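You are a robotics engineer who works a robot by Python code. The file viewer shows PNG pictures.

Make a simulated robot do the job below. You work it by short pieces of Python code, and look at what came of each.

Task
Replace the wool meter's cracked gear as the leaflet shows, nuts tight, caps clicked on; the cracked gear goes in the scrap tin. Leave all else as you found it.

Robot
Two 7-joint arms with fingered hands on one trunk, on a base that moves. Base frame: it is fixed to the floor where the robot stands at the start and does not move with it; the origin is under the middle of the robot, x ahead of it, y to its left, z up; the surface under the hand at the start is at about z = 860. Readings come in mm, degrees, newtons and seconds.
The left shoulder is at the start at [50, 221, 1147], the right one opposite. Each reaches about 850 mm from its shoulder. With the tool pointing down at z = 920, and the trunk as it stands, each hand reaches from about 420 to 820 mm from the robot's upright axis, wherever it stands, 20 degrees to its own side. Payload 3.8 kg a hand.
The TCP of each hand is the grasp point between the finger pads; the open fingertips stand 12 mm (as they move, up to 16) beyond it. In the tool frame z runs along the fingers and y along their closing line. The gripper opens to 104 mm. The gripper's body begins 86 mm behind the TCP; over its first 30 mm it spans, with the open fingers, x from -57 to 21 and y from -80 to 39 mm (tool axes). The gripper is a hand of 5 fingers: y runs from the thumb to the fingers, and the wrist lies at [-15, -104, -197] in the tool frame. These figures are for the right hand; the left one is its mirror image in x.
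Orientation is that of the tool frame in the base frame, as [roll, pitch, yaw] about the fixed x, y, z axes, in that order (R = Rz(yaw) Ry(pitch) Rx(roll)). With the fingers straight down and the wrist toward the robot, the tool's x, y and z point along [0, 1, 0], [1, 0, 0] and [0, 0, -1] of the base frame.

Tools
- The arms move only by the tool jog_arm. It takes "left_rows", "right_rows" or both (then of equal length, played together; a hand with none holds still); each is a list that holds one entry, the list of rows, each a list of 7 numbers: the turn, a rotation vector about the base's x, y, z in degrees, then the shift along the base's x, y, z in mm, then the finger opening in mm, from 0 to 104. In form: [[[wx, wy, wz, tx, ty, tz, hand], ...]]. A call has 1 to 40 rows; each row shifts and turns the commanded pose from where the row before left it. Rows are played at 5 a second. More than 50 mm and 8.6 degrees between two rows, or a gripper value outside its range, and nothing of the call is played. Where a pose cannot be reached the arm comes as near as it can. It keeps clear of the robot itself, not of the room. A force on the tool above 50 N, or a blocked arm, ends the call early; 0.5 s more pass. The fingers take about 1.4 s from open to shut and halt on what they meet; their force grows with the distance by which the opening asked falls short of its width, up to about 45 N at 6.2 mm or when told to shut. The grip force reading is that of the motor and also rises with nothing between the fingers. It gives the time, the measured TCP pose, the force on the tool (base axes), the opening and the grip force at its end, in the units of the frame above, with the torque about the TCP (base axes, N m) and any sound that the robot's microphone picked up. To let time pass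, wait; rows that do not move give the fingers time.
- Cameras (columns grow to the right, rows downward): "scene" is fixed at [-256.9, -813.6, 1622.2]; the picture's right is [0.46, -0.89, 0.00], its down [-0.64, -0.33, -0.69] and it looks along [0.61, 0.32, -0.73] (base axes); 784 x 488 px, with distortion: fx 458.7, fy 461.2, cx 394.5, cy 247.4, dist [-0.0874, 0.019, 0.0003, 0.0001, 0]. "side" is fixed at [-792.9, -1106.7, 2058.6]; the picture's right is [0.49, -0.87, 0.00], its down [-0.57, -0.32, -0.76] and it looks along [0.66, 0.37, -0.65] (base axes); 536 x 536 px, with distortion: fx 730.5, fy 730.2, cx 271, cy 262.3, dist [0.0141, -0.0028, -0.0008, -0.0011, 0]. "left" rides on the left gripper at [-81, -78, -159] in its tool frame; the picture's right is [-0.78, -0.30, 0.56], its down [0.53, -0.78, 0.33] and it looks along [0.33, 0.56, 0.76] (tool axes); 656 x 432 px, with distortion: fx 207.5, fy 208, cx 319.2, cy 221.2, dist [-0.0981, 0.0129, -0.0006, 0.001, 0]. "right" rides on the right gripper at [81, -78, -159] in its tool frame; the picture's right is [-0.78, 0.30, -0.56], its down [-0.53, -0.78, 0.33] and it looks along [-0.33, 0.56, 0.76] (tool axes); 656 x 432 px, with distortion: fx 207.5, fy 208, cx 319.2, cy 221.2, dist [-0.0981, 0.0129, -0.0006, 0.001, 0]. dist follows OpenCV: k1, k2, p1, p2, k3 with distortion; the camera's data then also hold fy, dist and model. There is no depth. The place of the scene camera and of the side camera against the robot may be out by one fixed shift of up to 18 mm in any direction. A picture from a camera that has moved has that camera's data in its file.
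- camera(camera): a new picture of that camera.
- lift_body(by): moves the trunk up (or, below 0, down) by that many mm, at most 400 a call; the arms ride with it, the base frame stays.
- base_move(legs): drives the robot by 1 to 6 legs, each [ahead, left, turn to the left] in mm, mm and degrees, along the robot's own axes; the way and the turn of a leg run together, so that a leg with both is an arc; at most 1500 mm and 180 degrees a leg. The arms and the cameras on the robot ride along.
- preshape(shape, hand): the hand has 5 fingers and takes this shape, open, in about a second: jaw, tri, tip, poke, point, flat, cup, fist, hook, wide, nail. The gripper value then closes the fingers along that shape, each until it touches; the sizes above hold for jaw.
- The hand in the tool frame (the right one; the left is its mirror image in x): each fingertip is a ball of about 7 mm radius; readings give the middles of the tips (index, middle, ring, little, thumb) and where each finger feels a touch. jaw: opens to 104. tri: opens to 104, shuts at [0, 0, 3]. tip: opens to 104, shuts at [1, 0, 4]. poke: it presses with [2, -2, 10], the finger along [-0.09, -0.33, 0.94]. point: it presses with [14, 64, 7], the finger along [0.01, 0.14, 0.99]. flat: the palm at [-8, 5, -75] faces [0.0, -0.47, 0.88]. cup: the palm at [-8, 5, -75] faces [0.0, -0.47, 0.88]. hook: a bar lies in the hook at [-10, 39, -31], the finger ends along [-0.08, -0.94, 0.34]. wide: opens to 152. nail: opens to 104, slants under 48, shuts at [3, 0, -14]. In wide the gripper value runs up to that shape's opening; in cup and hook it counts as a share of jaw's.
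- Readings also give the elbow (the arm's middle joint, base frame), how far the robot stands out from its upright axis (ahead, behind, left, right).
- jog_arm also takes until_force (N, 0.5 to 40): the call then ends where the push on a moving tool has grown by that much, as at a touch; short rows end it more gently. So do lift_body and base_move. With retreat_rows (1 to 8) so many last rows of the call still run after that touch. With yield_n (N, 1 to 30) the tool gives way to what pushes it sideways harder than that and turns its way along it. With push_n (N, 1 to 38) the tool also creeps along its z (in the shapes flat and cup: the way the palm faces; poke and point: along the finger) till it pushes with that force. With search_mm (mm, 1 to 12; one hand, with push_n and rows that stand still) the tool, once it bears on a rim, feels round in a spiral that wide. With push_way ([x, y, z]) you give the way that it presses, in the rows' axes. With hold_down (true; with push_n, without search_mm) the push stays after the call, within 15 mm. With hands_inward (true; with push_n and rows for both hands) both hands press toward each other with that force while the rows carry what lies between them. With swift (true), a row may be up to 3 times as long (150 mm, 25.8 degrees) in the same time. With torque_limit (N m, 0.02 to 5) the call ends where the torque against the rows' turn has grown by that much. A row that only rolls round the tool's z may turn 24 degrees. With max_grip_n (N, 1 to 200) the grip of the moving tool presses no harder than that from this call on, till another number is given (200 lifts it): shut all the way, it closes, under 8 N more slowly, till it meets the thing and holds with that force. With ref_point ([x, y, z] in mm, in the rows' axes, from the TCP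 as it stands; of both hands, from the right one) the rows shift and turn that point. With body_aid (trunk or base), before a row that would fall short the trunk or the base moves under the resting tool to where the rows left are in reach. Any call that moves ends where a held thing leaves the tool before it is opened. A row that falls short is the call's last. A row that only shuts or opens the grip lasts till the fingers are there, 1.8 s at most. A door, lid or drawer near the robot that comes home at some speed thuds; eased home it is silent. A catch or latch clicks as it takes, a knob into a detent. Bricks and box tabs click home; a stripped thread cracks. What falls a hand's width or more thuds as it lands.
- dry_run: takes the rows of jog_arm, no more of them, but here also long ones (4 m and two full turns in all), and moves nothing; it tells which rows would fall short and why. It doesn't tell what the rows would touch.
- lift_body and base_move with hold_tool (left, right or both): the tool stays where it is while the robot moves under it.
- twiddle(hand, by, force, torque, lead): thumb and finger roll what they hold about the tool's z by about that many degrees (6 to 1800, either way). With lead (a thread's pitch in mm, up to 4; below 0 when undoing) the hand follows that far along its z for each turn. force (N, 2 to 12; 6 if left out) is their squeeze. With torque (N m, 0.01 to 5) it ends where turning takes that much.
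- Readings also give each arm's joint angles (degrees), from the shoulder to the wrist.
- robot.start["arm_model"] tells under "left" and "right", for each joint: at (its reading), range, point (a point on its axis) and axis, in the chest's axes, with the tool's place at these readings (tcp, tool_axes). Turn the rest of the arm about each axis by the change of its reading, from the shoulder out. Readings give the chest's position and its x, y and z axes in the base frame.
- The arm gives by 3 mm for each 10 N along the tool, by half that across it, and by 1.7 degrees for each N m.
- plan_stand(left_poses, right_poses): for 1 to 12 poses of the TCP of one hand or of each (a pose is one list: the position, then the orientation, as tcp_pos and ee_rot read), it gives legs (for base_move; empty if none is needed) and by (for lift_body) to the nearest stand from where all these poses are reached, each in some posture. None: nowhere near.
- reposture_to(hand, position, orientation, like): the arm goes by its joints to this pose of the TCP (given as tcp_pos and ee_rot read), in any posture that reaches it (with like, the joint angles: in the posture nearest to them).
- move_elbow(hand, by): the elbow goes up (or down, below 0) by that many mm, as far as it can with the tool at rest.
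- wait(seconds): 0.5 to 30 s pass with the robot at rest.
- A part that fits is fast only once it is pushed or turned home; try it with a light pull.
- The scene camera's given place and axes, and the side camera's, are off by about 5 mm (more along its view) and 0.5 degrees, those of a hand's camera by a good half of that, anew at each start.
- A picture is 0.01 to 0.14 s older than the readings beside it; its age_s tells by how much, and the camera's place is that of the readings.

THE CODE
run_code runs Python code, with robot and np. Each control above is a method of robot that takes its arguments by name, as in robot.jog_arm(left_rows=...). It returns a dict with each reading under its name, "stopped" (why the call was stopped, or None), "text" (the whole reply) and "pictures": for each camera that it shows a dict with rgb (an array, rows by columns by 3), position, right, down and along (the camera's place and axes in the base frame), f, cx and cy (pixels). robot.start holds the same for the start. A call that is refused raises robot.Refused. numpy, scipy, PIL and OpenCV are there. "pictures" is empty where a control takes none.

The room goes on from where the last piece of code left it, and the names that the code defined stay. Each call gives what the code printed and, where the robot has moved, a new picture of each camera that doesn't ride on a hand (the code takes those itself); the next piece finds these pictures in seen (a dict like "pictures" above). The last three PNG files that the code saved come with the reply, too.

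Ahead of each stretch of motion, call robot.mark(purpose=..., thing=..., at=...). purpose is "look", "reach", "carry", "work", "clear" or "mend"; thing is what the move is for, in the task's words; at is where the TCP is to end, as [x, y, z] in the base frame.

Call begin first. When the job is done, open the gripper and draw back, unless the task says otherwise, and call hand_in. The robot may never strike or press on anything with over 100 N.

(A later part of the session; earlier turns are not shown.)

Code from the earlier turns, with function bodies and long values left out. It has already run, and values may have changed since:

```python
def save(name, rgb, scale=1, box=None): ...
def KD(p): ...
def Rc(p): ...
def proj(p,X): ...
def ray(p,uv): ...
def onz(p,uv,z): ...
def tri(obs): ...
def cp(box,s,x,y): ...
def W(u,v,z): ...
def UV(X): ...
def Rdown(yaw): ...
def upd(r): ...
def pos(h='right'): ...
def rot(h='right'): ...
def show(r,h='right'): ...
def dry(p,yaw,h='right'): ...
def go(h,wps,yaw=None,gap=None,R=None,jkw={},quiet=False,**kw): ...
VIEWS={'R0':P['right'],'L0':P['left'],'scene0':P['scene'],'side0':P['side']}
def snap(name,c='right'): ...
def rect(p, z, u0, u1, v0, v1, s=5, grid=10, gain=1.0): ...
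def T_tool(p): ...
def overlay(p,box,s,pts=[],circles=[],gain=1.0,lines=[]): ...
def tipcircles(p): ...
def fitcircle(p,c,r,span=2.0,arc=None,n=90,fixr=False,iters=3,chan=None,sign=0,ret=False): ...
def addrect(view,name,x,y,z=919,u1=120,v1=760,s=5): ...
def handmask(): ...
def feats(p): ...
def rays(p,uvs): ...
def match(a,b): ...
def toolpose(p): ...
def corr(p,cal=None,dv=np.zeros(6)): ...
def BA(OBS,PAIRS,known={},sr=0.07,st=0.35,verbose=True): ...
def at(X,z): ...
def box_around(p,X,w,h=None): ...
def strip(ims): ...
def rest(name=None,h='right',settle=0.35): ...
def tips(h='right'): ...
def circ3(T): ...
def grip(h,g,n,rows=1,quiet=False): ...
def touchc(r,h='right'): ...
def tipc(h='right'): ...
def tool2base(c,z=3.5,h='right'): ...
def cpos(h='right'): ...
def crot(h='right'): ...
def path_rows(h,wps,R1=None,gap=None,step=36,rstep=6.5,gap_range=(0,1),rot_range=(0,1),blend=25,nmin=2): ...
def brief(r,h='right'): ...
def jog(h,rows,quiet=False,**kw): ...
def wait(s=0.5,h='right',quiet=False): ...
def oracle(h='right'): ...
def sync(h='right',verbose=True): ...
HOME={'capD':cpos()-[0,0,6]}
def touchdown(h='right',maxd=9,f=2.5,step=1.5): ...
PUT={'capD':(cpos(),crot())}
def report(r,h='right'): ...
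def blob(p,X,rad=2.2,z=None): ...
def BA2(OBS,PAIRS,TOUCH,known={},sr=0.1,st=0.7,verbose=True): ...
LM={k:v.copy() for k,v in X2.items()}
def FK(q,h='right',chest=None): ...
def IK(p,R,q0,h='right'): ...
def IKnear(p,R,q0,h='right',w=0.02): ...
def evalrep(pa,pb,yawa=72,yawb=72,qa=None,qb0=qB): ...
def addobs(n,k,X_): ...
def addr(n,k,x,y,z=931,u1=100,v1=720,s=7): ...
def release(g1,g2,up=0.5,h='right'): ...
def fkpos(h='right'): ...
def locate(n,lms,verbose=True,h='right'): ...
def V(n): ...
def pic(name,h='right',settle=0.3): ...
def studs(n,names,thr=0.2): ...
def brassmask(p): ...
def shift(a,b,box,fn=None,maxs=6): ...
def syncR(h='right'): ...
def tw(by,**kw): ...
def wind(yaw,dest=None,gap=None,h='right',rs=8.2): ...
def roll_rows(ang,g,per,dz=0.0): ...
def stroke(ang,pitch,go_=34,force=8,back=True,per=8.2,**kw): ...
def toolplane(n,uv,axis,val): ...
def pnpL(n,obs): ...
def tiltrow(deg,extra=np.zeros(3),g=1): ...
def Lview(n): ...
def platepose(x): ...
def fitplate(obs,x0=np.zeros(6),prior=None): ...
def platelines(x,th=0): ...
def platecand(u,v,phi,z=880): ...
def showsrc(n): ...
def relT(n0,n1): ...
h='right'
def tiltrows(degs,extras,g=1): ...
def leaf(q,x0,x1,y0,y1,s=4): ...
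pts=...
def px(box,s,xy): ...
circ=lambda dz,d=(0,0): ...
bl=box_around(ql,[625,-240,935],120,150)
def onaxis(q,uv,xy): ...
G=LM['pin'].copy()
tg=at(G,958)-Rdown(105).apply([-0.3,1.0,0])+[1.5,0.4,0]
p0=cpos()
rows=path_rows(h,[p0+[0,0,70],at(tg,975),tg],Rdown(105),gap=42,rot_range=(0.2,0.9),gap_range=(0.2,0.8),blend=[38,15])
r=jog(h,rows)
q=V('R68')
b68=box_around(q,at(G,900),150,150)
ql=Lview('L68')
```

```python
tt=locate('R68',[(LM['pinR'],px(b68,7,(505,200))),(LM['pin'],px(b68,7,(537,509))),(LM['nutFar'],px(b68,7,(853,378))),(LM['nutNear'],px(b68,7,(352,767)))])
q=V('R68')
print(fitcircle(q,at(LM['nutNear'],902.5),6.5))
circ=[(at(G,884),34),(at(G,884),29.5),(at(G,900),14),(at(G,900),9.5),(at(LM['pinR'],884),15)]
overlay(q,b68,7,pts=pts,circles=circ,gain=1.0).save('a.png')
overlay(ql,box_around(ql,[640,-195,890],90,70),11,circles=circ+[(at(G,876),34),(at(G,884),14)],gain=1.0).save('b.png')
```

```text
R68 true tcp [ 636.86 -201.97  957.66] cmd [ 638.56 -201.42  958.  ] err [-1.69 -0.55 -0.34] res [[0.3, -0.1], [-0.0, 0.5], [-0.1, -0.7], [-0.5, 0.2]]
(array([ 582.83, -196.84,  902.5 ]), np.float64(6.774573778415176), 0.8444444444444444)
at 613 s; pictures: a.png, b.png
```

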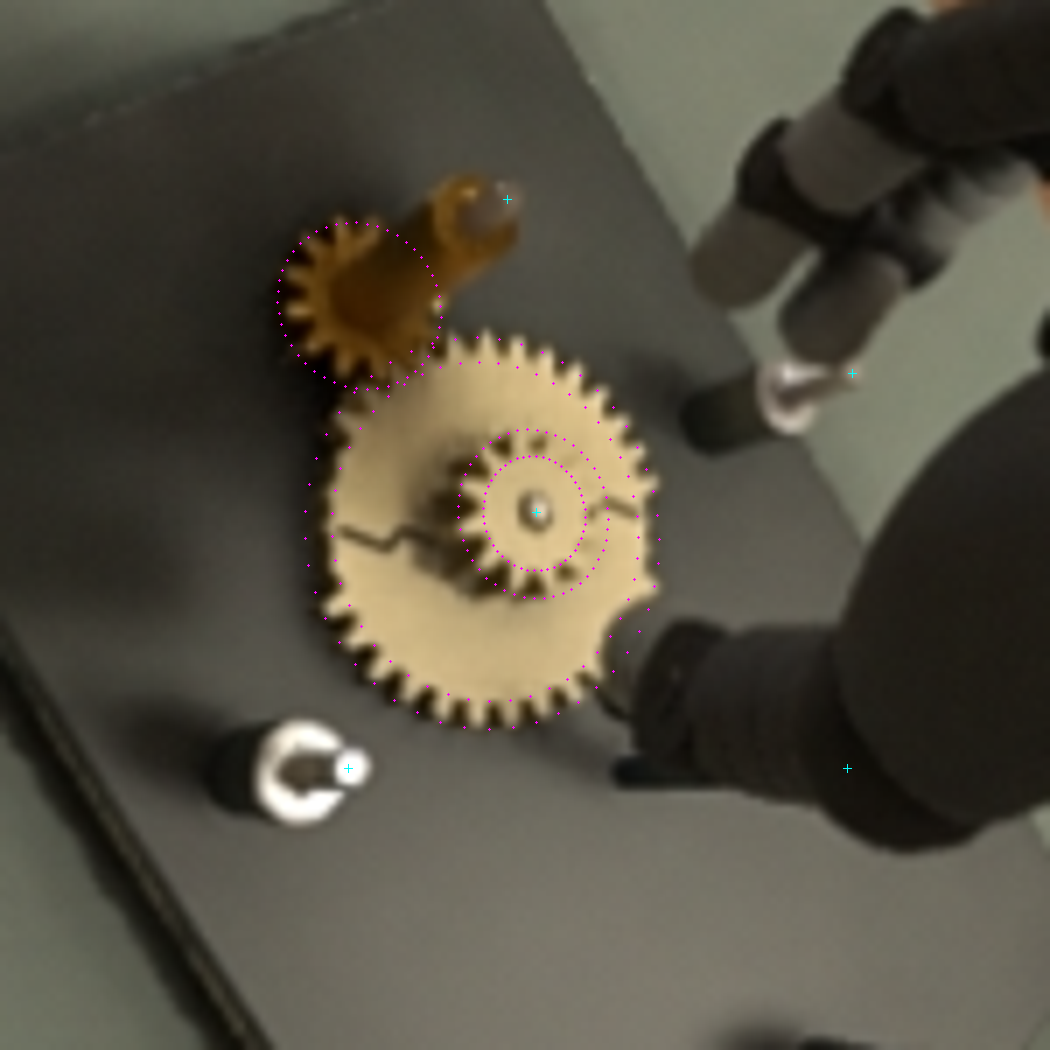

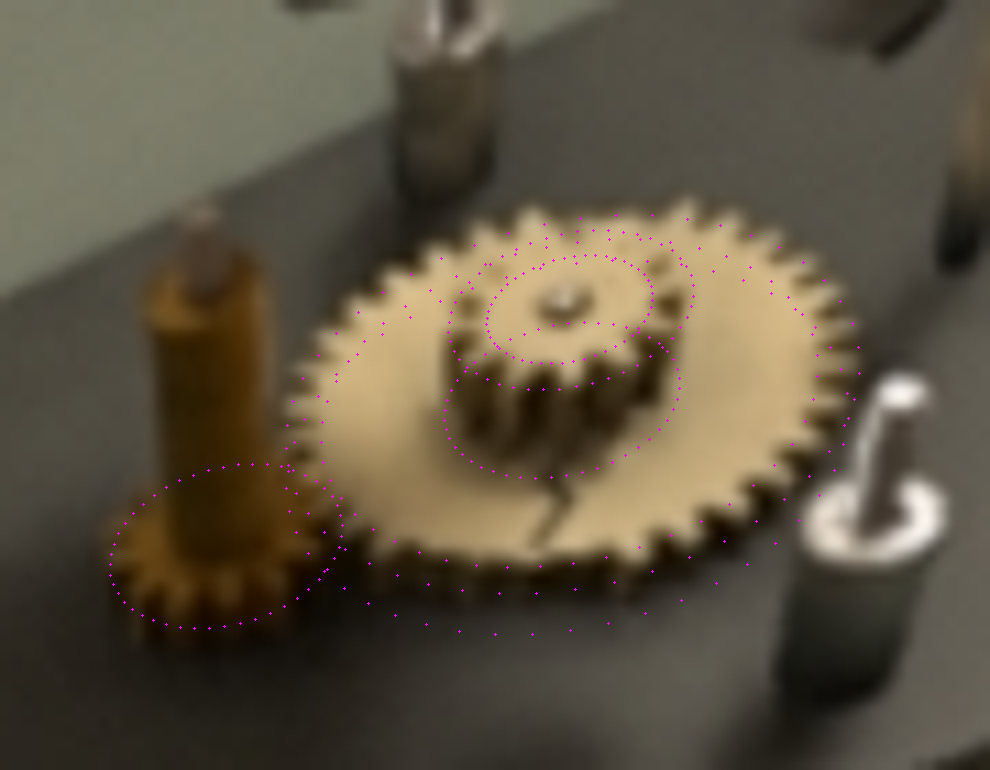

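```python
r=go(h,[[638.75,-201.3,930],[638.75,-201.3,899.9]],gap=39,step=8,blend=8,jkw=dict(until_force=4))
if not r['stopped']:
    r=grip(h,10,12); report(r)
pic('R69'); pic('L69','left',0)
q=V('R69'); b69=box_around(q,at(G,900),170,170); print(b69)
overlay(q,b69,6,pts=pts,gain=1.2).save('a.png')
ql=Lview('L69'); overlay(ql,box_around(ql,[635,-205,915],120,130),7,pts=pts,gain=1.2).save('b.png')
```

```text
t 615.7 stop: None | pos [639.7, -202.7, 900.5] cmd [638.8, -201.3, 899.9] rot [179.9, 0.5, 105.0] F [-0.3, 0.0, -0.8] T [0.0, -0.02, -0.01] gap 39.0 gf 0.1
    tips [[7.9, 27.3, 4.5], [-8.8, 27.0, 4.1], [0.0, -27.7, 2.4]] {}
t 617.0 stop: None | pos [639.4, -202.6, 900.2] cmd [638.8, -201.3, 899.9] rot [179.8, 0.5, 105.0] F [-0.6, -0.2, -0.6] T [0.01, -0.02, -0.02] gap 16.9 gf 8.7
    tips [[9.5, 13.7, 4.1], [-8.1, 14.0, 3.1], [0.1, -15.2, 3.2]] {'right_mean force': [-0.42, -0.05, -0.08], 'right_touch': [[6.6, 9.7, 4.4], [-4.4, 11.1, 2.8], None, None, [-0.8, -9.3, 2.6]]}
   touch centre [-0.05  1.35] r 10.68 z 3.3 base [ 640.07 -201.    896.4 ]
   tips centre [0.48 0.66] r 8.86 base [ 639.26 -200.67  896.4 ]
(232, 176, 402, 346)
at 617 s; pictures: scene, side, a.png, b.png
```

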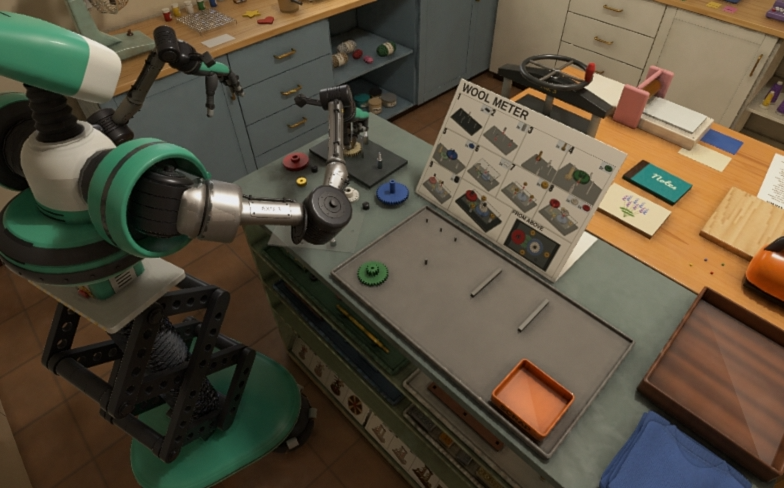

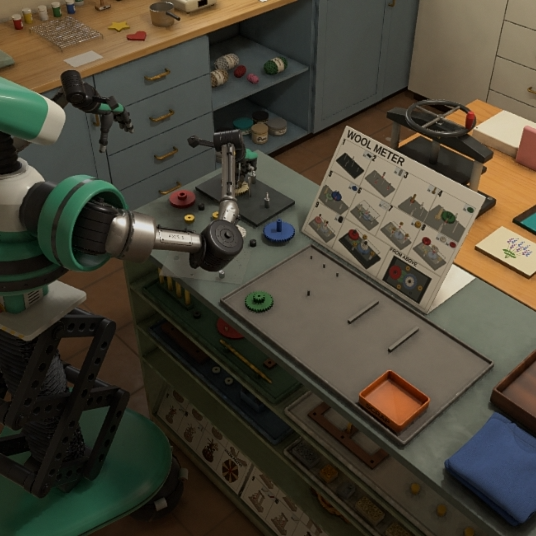

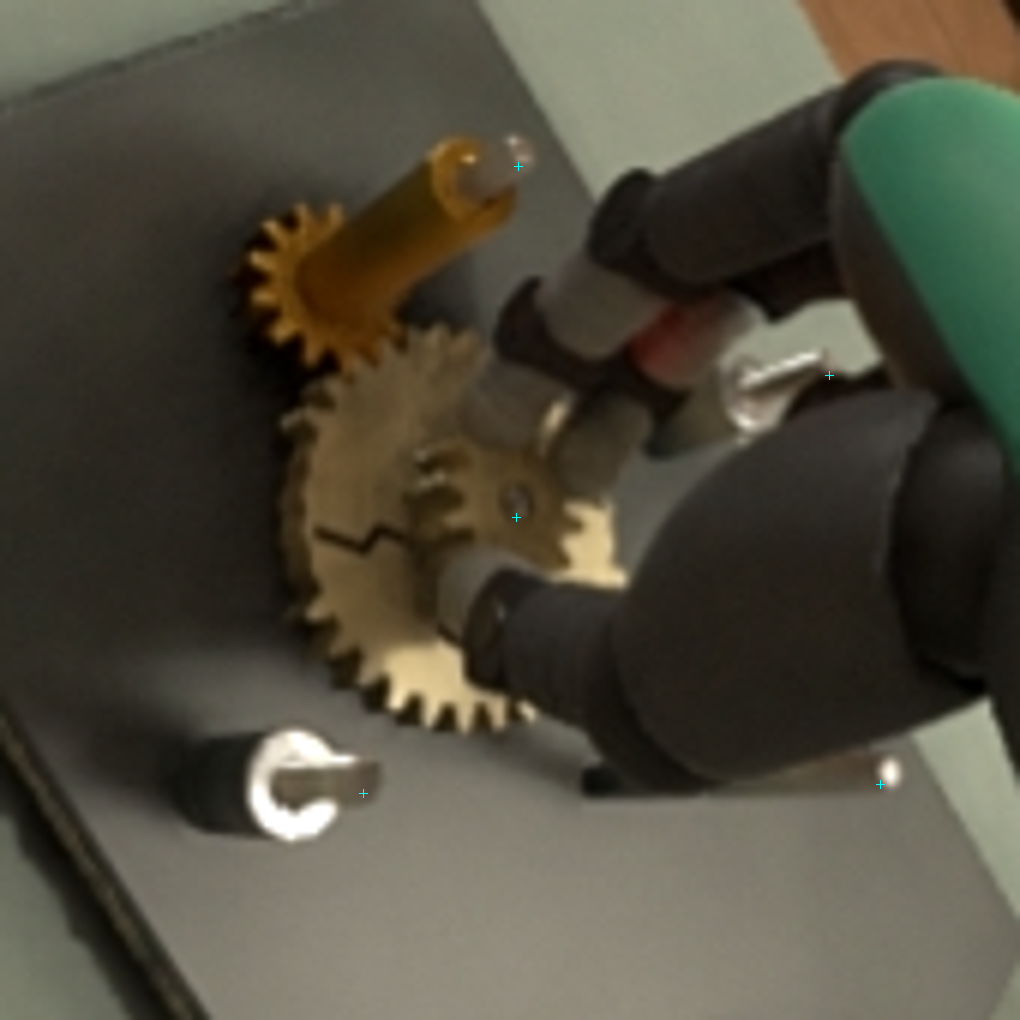

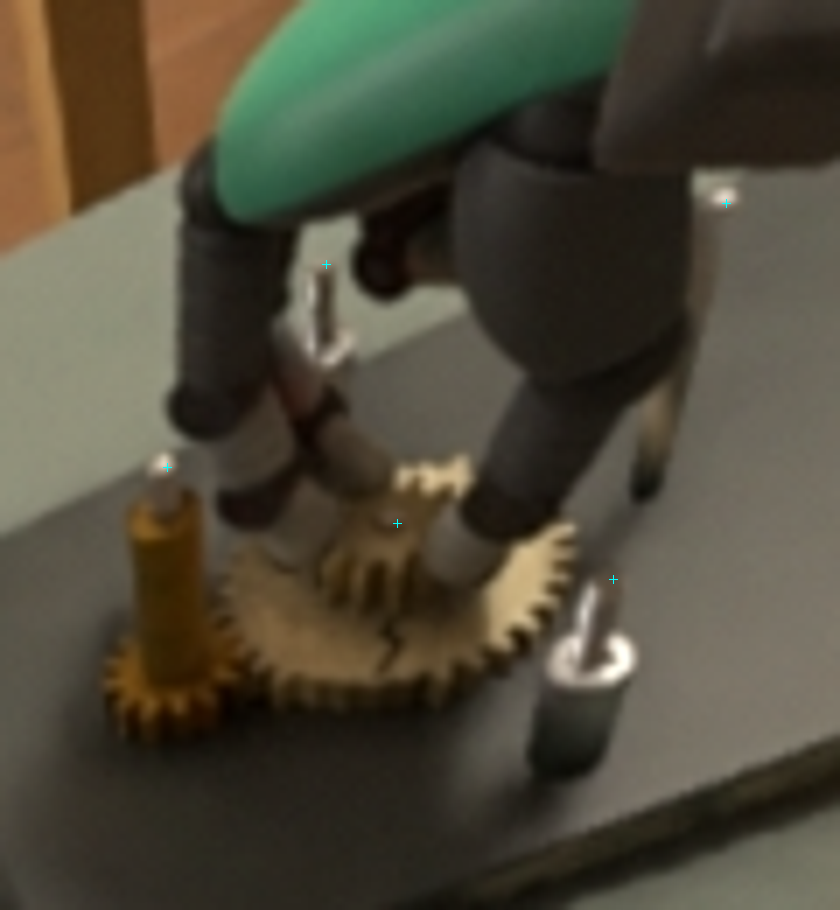

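```python
HOME['gear']=(cpos().copy(),crot())
tt=locate('R69',[(LM['pinR'],px(b69,6,(518,152))),(LM['pinD'],px(b69,6,(887,773))),(LM['nutFar'],px(b69,6,(822,365))),(LM['nutNear'],px(b69,6,(366,778)))])
TIN=W(-781,416,0)
robot.mark(purpose='carry',thing='cracked gear',at=list(at(TIN,890)))
r=jog(h,[[0,0,0,0,0,d,10] for d in (2,4,5,5,5,5,5)],until_force=6)
report(r)
pic('R70'); pic('L70','left',0)
q=V('R70'); overlay(q,b69,6,pts=pts,gain=1.4).save('a.png')
ql=Lview('L70'); overlay(ql,box_around(ql,[635,-205,915],120,130),7,pts=pts,gain=1.4).save('b.png')
p0=cpos()
rows=path_rows(h,[at(p0,1000),at(W(-300,540),1000),at(TIN,1000),at(TIN,935)],Rdown(35),rot_range=(0.08,0.85),blend=[22,150,55],step=42)
print(len(rows),np.abs(np.array(rows)[:,3:6]).max()); print(robot.dry_run(right_rows=[rows])['text'])
```

```text
R69 true tcp [ 637.53 -201.99  899.5 ] cmd [ 638.75 -201.3   899.9 ] err [-1.22 -0.69 -0.4 ] res [[0.1, 0.1], [-0.8, -0.2], [1.4, -0.0], [-0.2, 0.2]]
t 618.9 stop: None | pos [638.4, -202.4, 931.0] cmd [638.8, -201.3, 930.9] rot [179.8, 0.5, 105.0] F [0.7, 0.0, -0.2] T [0.02, -0.01, 0.01] gap 14.9 gf 8.1
    tips [[8.6, 14.9, 4.2], [-9.1, 14.9, 2.6], [-0.4, -13.5, 3.2]] {'right_touch': [[5.7, 11.5, 4.1], [-5.1, 10.3, 2.0], None, None, [0.2, -8.1, 2.3]]}
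   touch centre [1.27 2.17] r 10.33 z 2.8 base [ 640.52 -199.51  927.4 ]
   tips centre [-0.25  2.08] r 8.58 base [ 640.82 -201.    927.4 ]
Traceback (most recent call last):
  File "code95", line 12, in <module>
    rows=path_rows(h,[at(p0,1000),at(W(-300,540),1000),at(TIN,1000),at(TIN,935)],Rdown(35),rot_range=(0.08,0.85),blend=[22,150,55],step=42)
                                     ~^^^^^^^^^^
TypeError: W() missing 1 required positional argument: 'z'
at 619 s; pictures: scene, side, a.png, b.png
```

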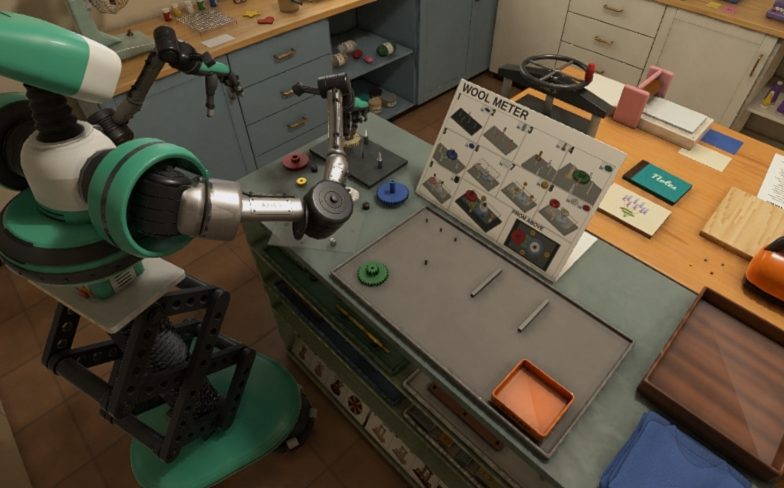

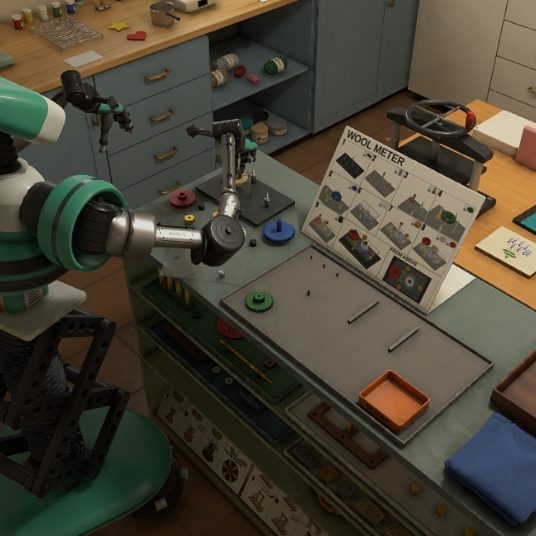

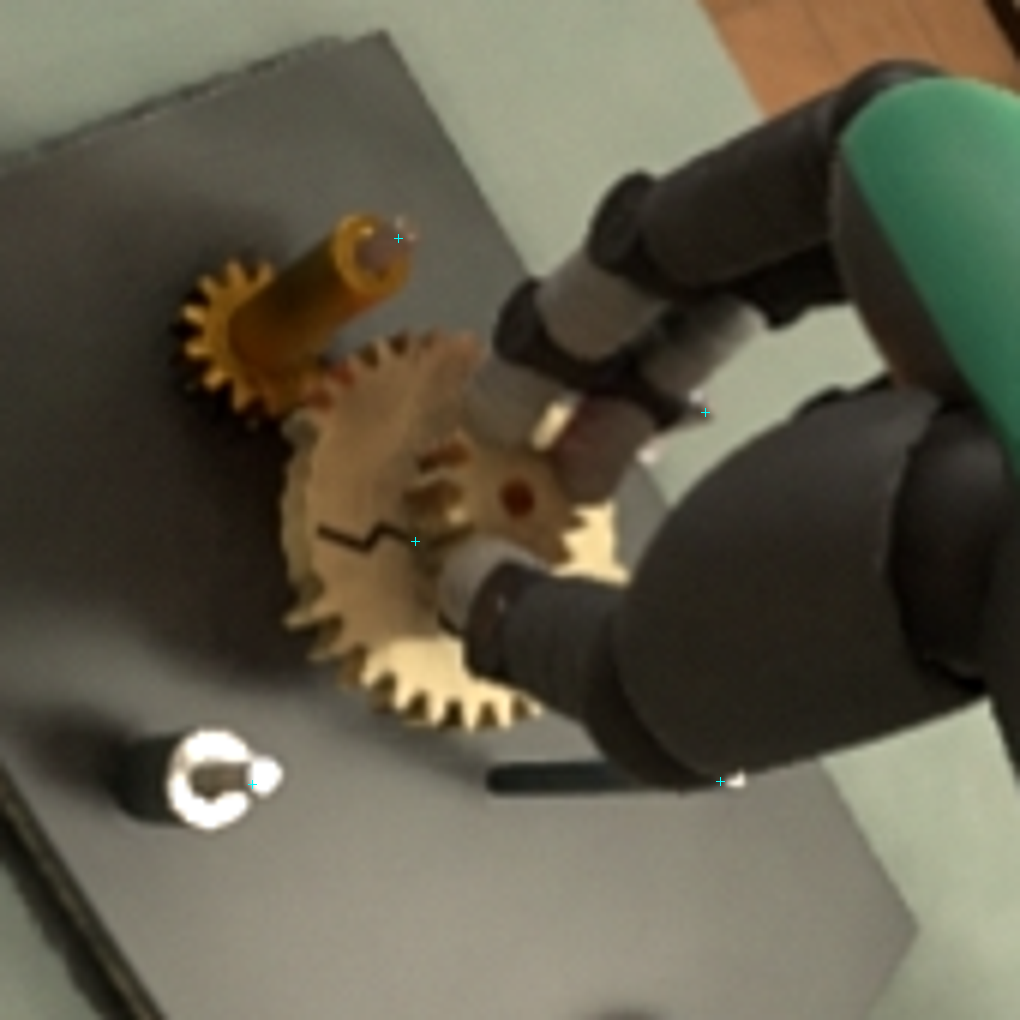

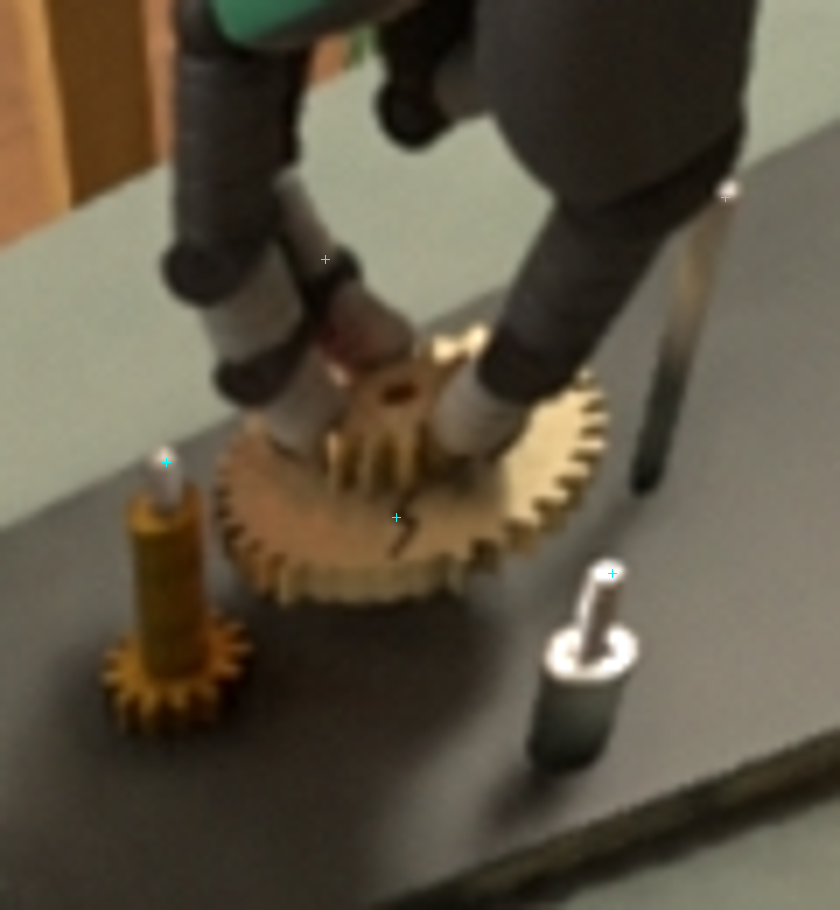

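```python
p0=cpos()
for yw in (35,):
    rows=path_rows(h,[at(p0,1000),W(-300,540,1000),at(TIN,1000),at(TIN,945)],Rdown(yw),rot_range=(0.08,0.85),blend=[22,150,45],step=42)
    print(len(rows),np.abs(np.array(rows)[:,3:6]).max()); print(robot.dry_run(right_rows=[rows])['text'])
P=np.cumsum(np.array(rows)[:,3:6],0)+p0
print(np.array([UV(x) for x in P]).round(0)[:8])
sc=seen['scene']
rect(sc,863,-900,-300,320,720,s=2,grid=50).save('a.png')
```

```text
34 34.34607836911971
every row is in reach
right fingertips at the last pose, as now bent (base frame): [[170.0, -879.0, 941.0], [155.0, -888.0, 942.0], [132.0, -882.0, 1011.0], [121.0, -888.0, 1016.0], [146.0, -860.0, 942.0]]
[[   6.  670.  933.]
 [   6.  670.  938.]
 [   6.  670.  947.]
 [   6.  670.  960.]
 [   6.  670.  976.]
 [   1.  667.  995.]
 [ -20.  659. 1000.]
 [ -45.  648. 1000.]]
at 619 s; pictures: scene, side, a.png
```

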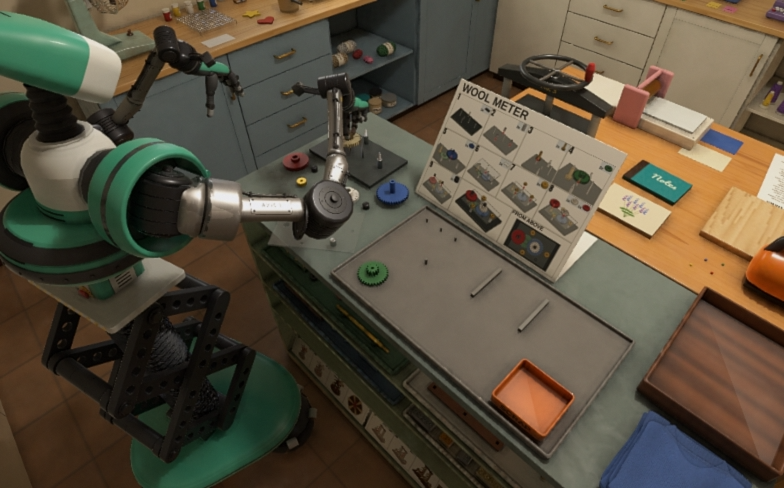

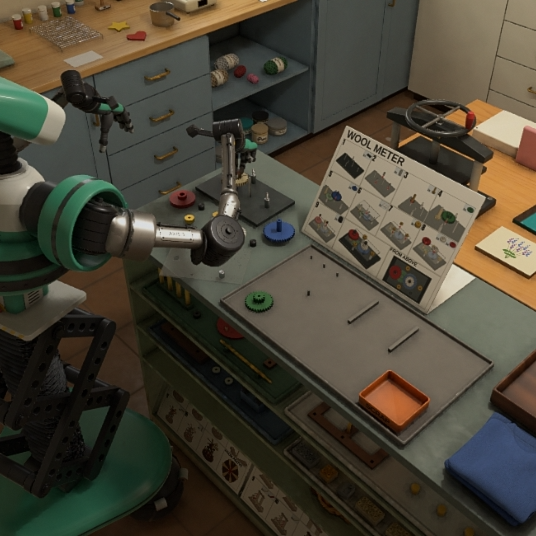

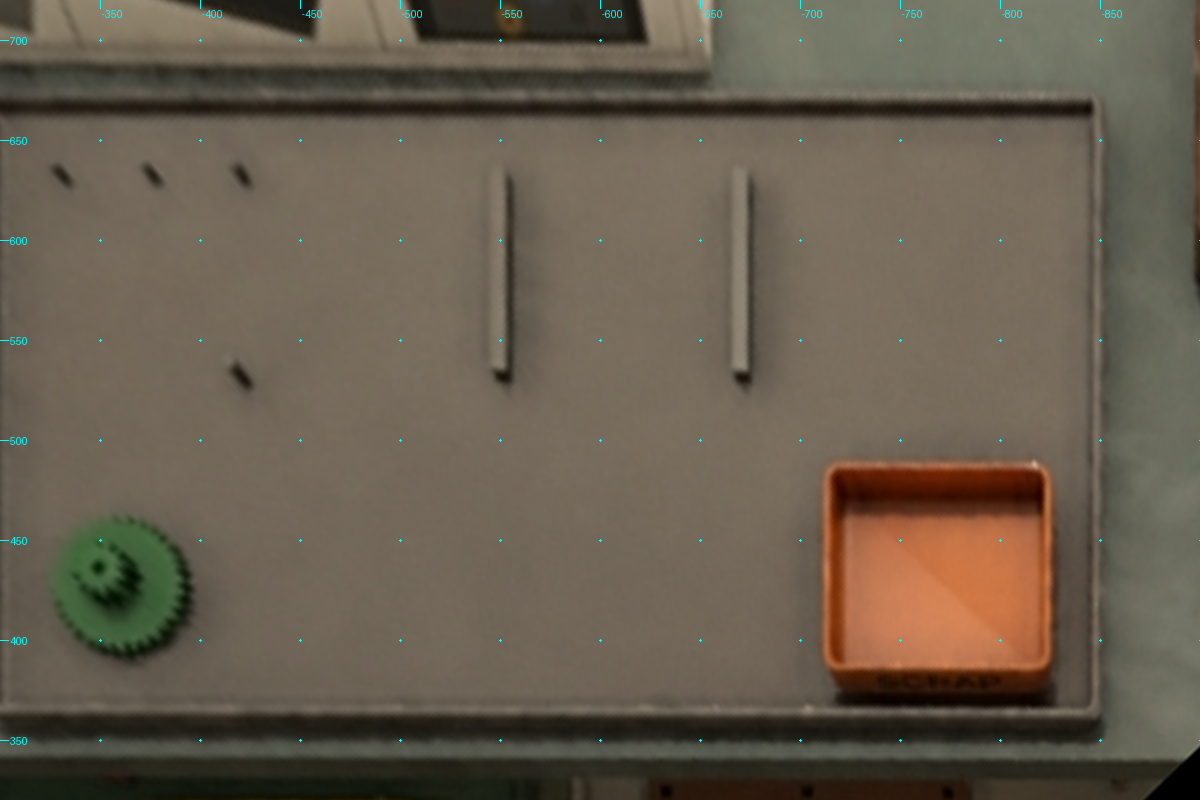

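```python
TIN=W(-781,412,0)
rows=path_rows(h,[at(p0,995),W(-300,540,995),at(TIN,995),at(TIN,940)],Rdown(35),rot_range=(0.08,0.85),blend=[22,150,45],step=42)
r=jog(h,rows); report(r)
pic('R71')
q=V('R71')
rect(q,890,-880,-680,330,500,s=5,grid=20,gain=1.2).save('a.png')
save('b.png',q['rgb'],2)
```

```text
t 625.9 stop: None | pos [149.4, -871.6, 940.7] cmd [150.5, -870.1, 940.0] rot [-179.8, 0.4, 34.9] F [-0.8, 0.5, -0.2] T [0.0, 0.01, 0.01] gap 15.0 gf 8.3
    tips [[7.7, 14.6, 4.3], [-9.1, 14.9, 2.6], [-0.4, -13.5, 3.2]] {'right_touch': [[5.2, 11.1, 3.9], [-4.6, 10.8, 4.5], None, None, [-0.6, -8.8, 3.7]]}
   touch centre [0.58 1.65] r 10.52 z 4.0 base [ 151.92 -871.11  936.5 ]
   tips centre [-0.93  1.87] r 8.38 base [ 150.8  -872.16  936.5 ]
at 626 s; pictures: scene, side, a.png, b.png
```

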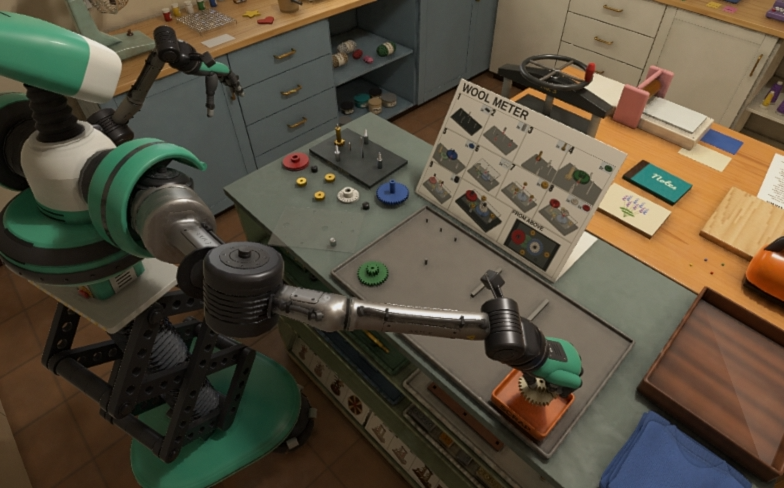

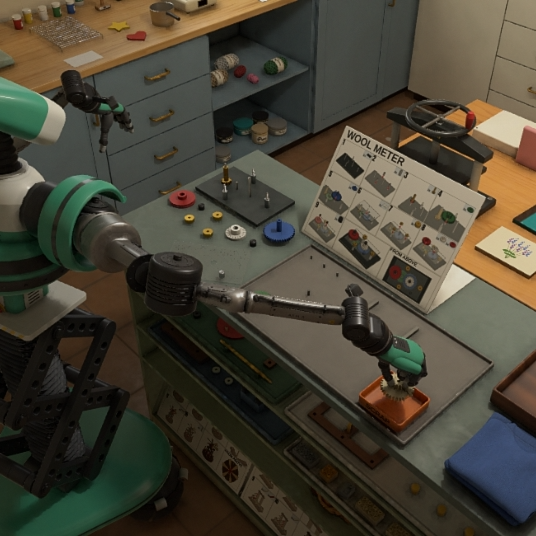

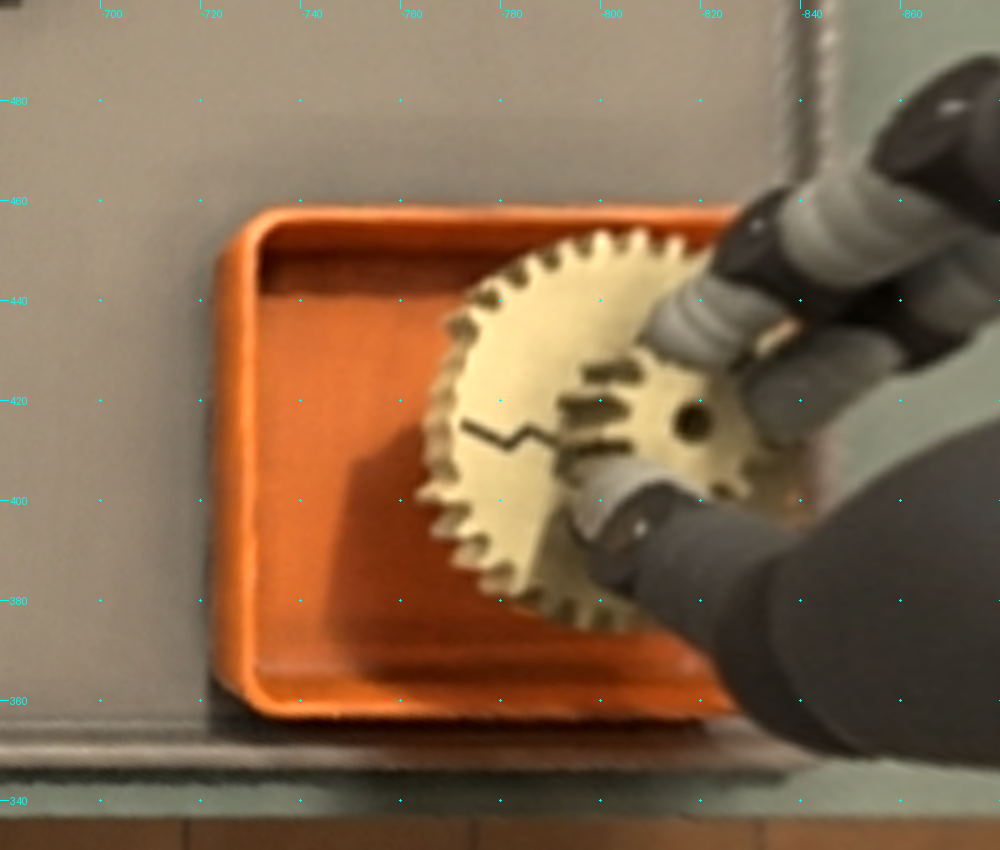

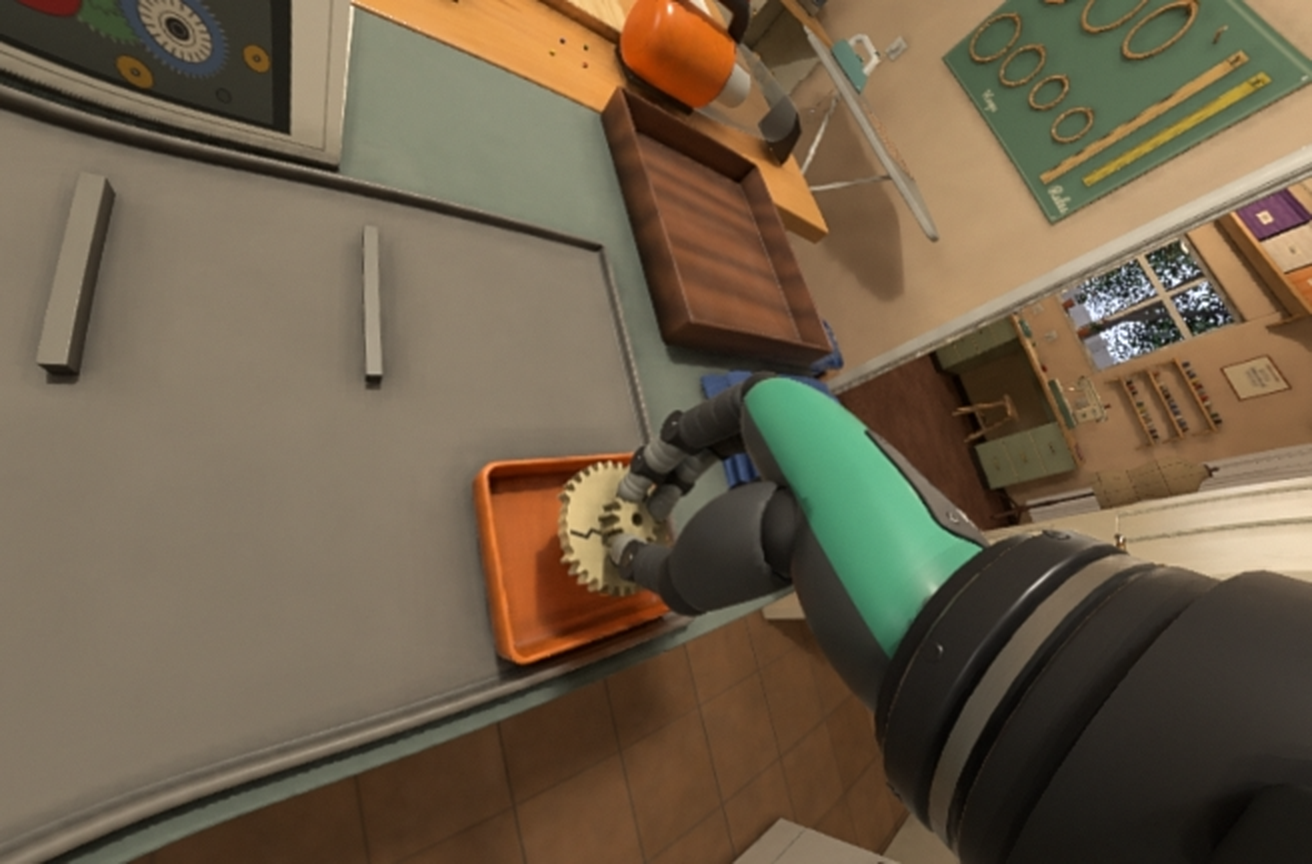

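```python
TIN=W(-781,407.5,0)
r=go(h,[at(TIN,920),at(TIN,896)],step=16,blend=8)
r=touchdown(maxd=12,f=2.0,step=1.5)
print(cpos())
```

```text
t 627.2 stop: None | pos [146.4, -869.6, 894.8] cmd [146.2, -868.7, 896.0] rot [-179.9, 0.4, 34.9] F [0.4, 0.0, 0.3] T [-0.05, -0.05, -0.02] gap 15.1 gf 8.6
    tips [[7.7, 14.6, 4.3], [-9.1, 14.9, 2.6], [-0.4, -13.5, 3.2]] {'right_touch': [[4.2, 10.4, 4.3], [-4.7, 10.7, 5.7], None, None, [-0.8, -8.6, 2.8]]}
t 628.3 stop: stopped in row 3 (right hand): the force on the tool changed by as much as was asked; the commanded pose now lies on the row's line, as far along as the tool got | pos [147.2, -868.6, 894.5] cmd [146.2, -868.7, 884.0] rot [-179.9, 0.4, 34.9] F [-0.1, -0.4, 0.9] T [-0.04, 0.02, 0.0] gap 15.2 gf 10.1
    tips [[8.7, 13.5, 3.8], [-9.1, 14.9, 2.6], [-0.4, -13.5, 3.2]] {'right_touch': [[6.1, 9.2, 4.0], [-4.2, 10.3, 5.0], None, None, [-1.8, -8.4, 3.4]], 'stopped in row 3 (right hand)': "the force on the tool changed by as much as was asked; the commanded pose now lies on the row's line, as far along as the tool got"}
sync [-0.22  0.05 11.2 ] -> [ 146.   -868.64  895.2 ]
[ 146.   -868.64  895.2 ]
at 628 s; pictures: scene, side
```

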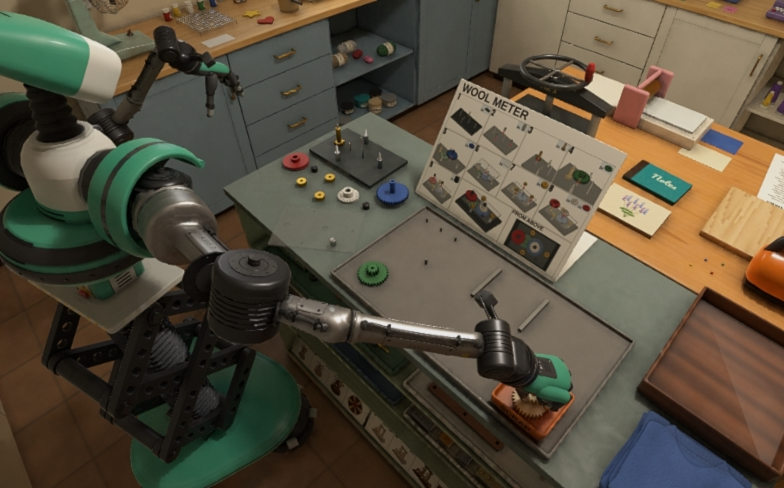

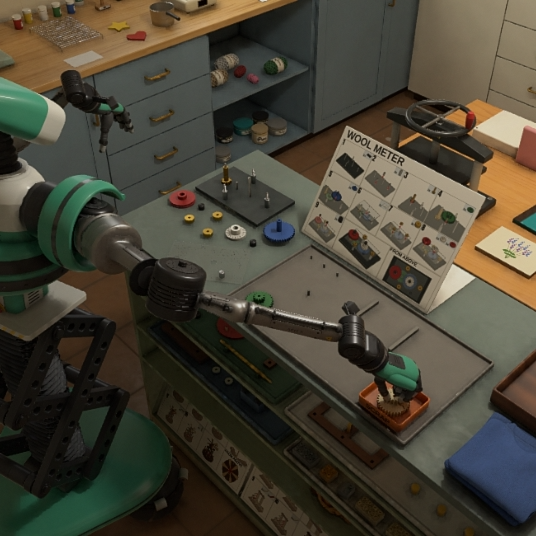

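```python
pic('R72'); q=V('R72')
rect(q,880,-880,-680,330,500,s=5,grid=20,gain=1.2).save('a.png')
ims=[]
for n in ('R59','R14'):
    ims.append(rect(V(n),874,-430,-320,360,470,s=6,grid=10,gain=1.2))
strip(ims).save('b.png')
```

```text
at 628 s; pictures: a.png, b.png
```

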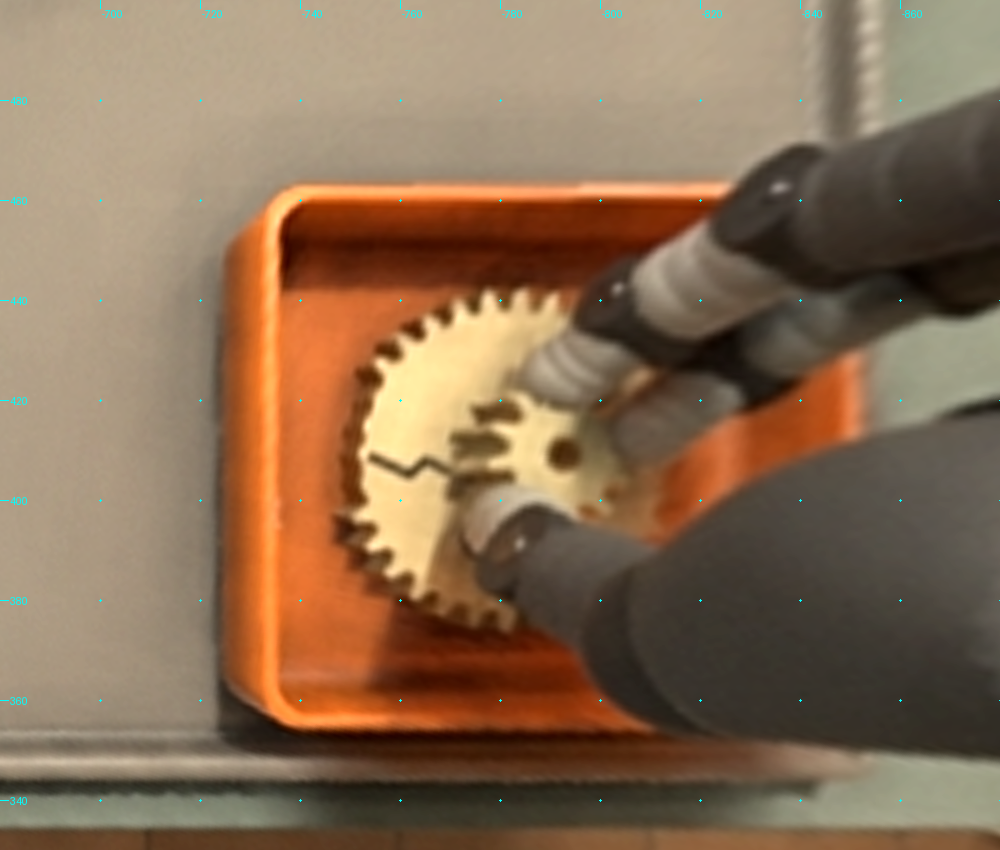

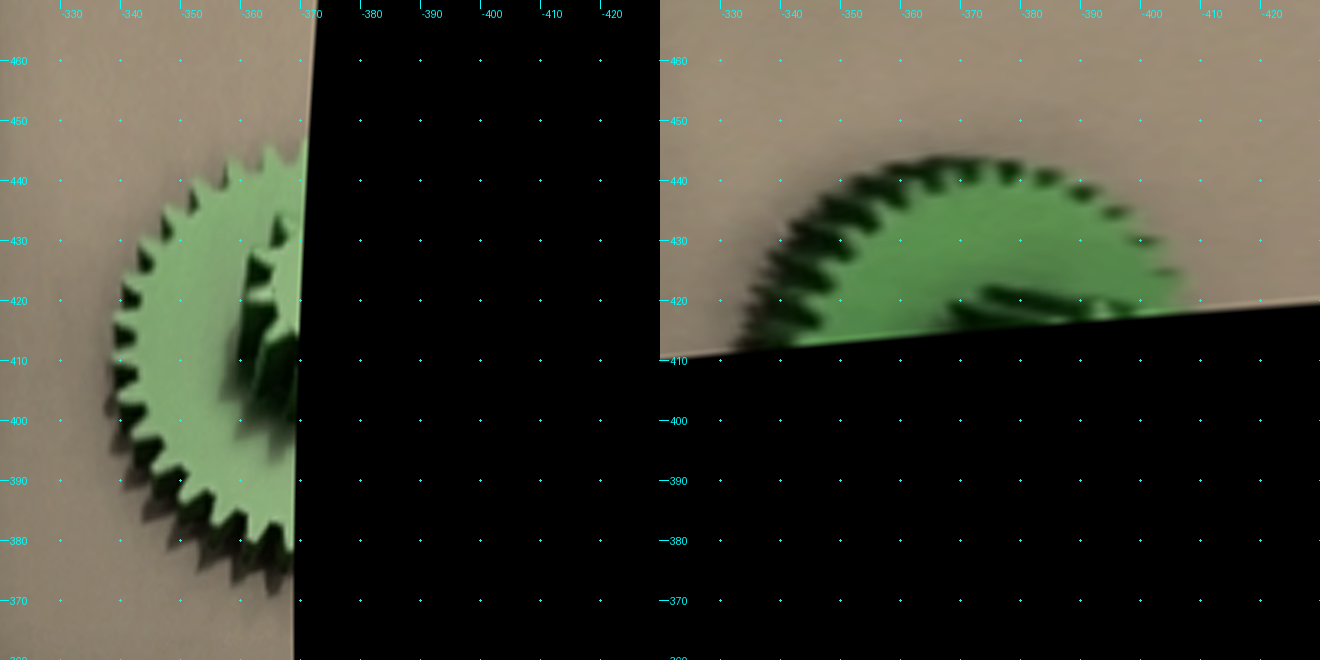

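```python
robot.mark(purpose='clear',thing='cracked gear',at=list(cpos()+[0,0,60]))
r=release(20,34,up=0.6); brief(r)
GG=W(-373,411,0)
robot.mark(purpose='reach',thing='green gear',at=list(at(GG,890)))
p0=cpos()
for yw in (80,):
    tg=at(GG,925)-Rdown(yw).apply([-0.3,1.3,0])
    rows=path_rows(h,[at(p0,955),at(tg,955),tg],Rdown(yw),gap=39,rot_range=(0.12,0.9),blend=[35,25],step=42)
    t=robot.dry_run(right_rows=[rows+[[0,0,0,0,0,-36,39]]])['text']; print(t)
if 'every row is in reach' in t:
    r=jog(h,rows)
    pic('R73'); q=V('R73')
    strip([rect(q,875,-420,-330,365,455,s=7,grid=10,gain=1.2),rect(q,890,-420,-330,365,455,s=7,grid=10,gain=1.2)]).save('a.png')
    save('b.png',q['rgb'],2)
```

```text
t 630.0 stop: None | pos [145.4, -868.9, 894.3] cmd [146.0, -868.6, 895.8] rot [-179.8, 0.4, 34.9] F [0.1, 0.3, 0.7] T [0.01, -0.02, 0.01] gap 34.4 gf 0.1
    tips [[9.1, 24.4, 3.8], [-9.8, 23.4, 3.5], [-0.2, -24.4, 2.9]] {}
every row is in reach
right fingertips at the last pose, as now bent (base frame): [[299.0, -477.0, 885.0], [295.0, -494.0, 885.0], [263.0, -505.0, 945.0], [259.0, -515.0, 952.0], [249.0, -477.0, 886.0]]
t 633.8 stop: None | pos [274.0, -481.5, 924.6] cmd [274.4, -481.2, 925.0] rot [179.8, 0.1, 80.2] F [0.4, 0.1, 0.1] T [0.04, -0.01, -0.03] gap 39.1 gf 0.1
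    tips [[9.1, 27.1, 3.9], [-9.7, 25.5, 3.5], [0.3, -26.5, 3.2]] {}
at 634 s; pictures: scene, side, a.png, b.png
```

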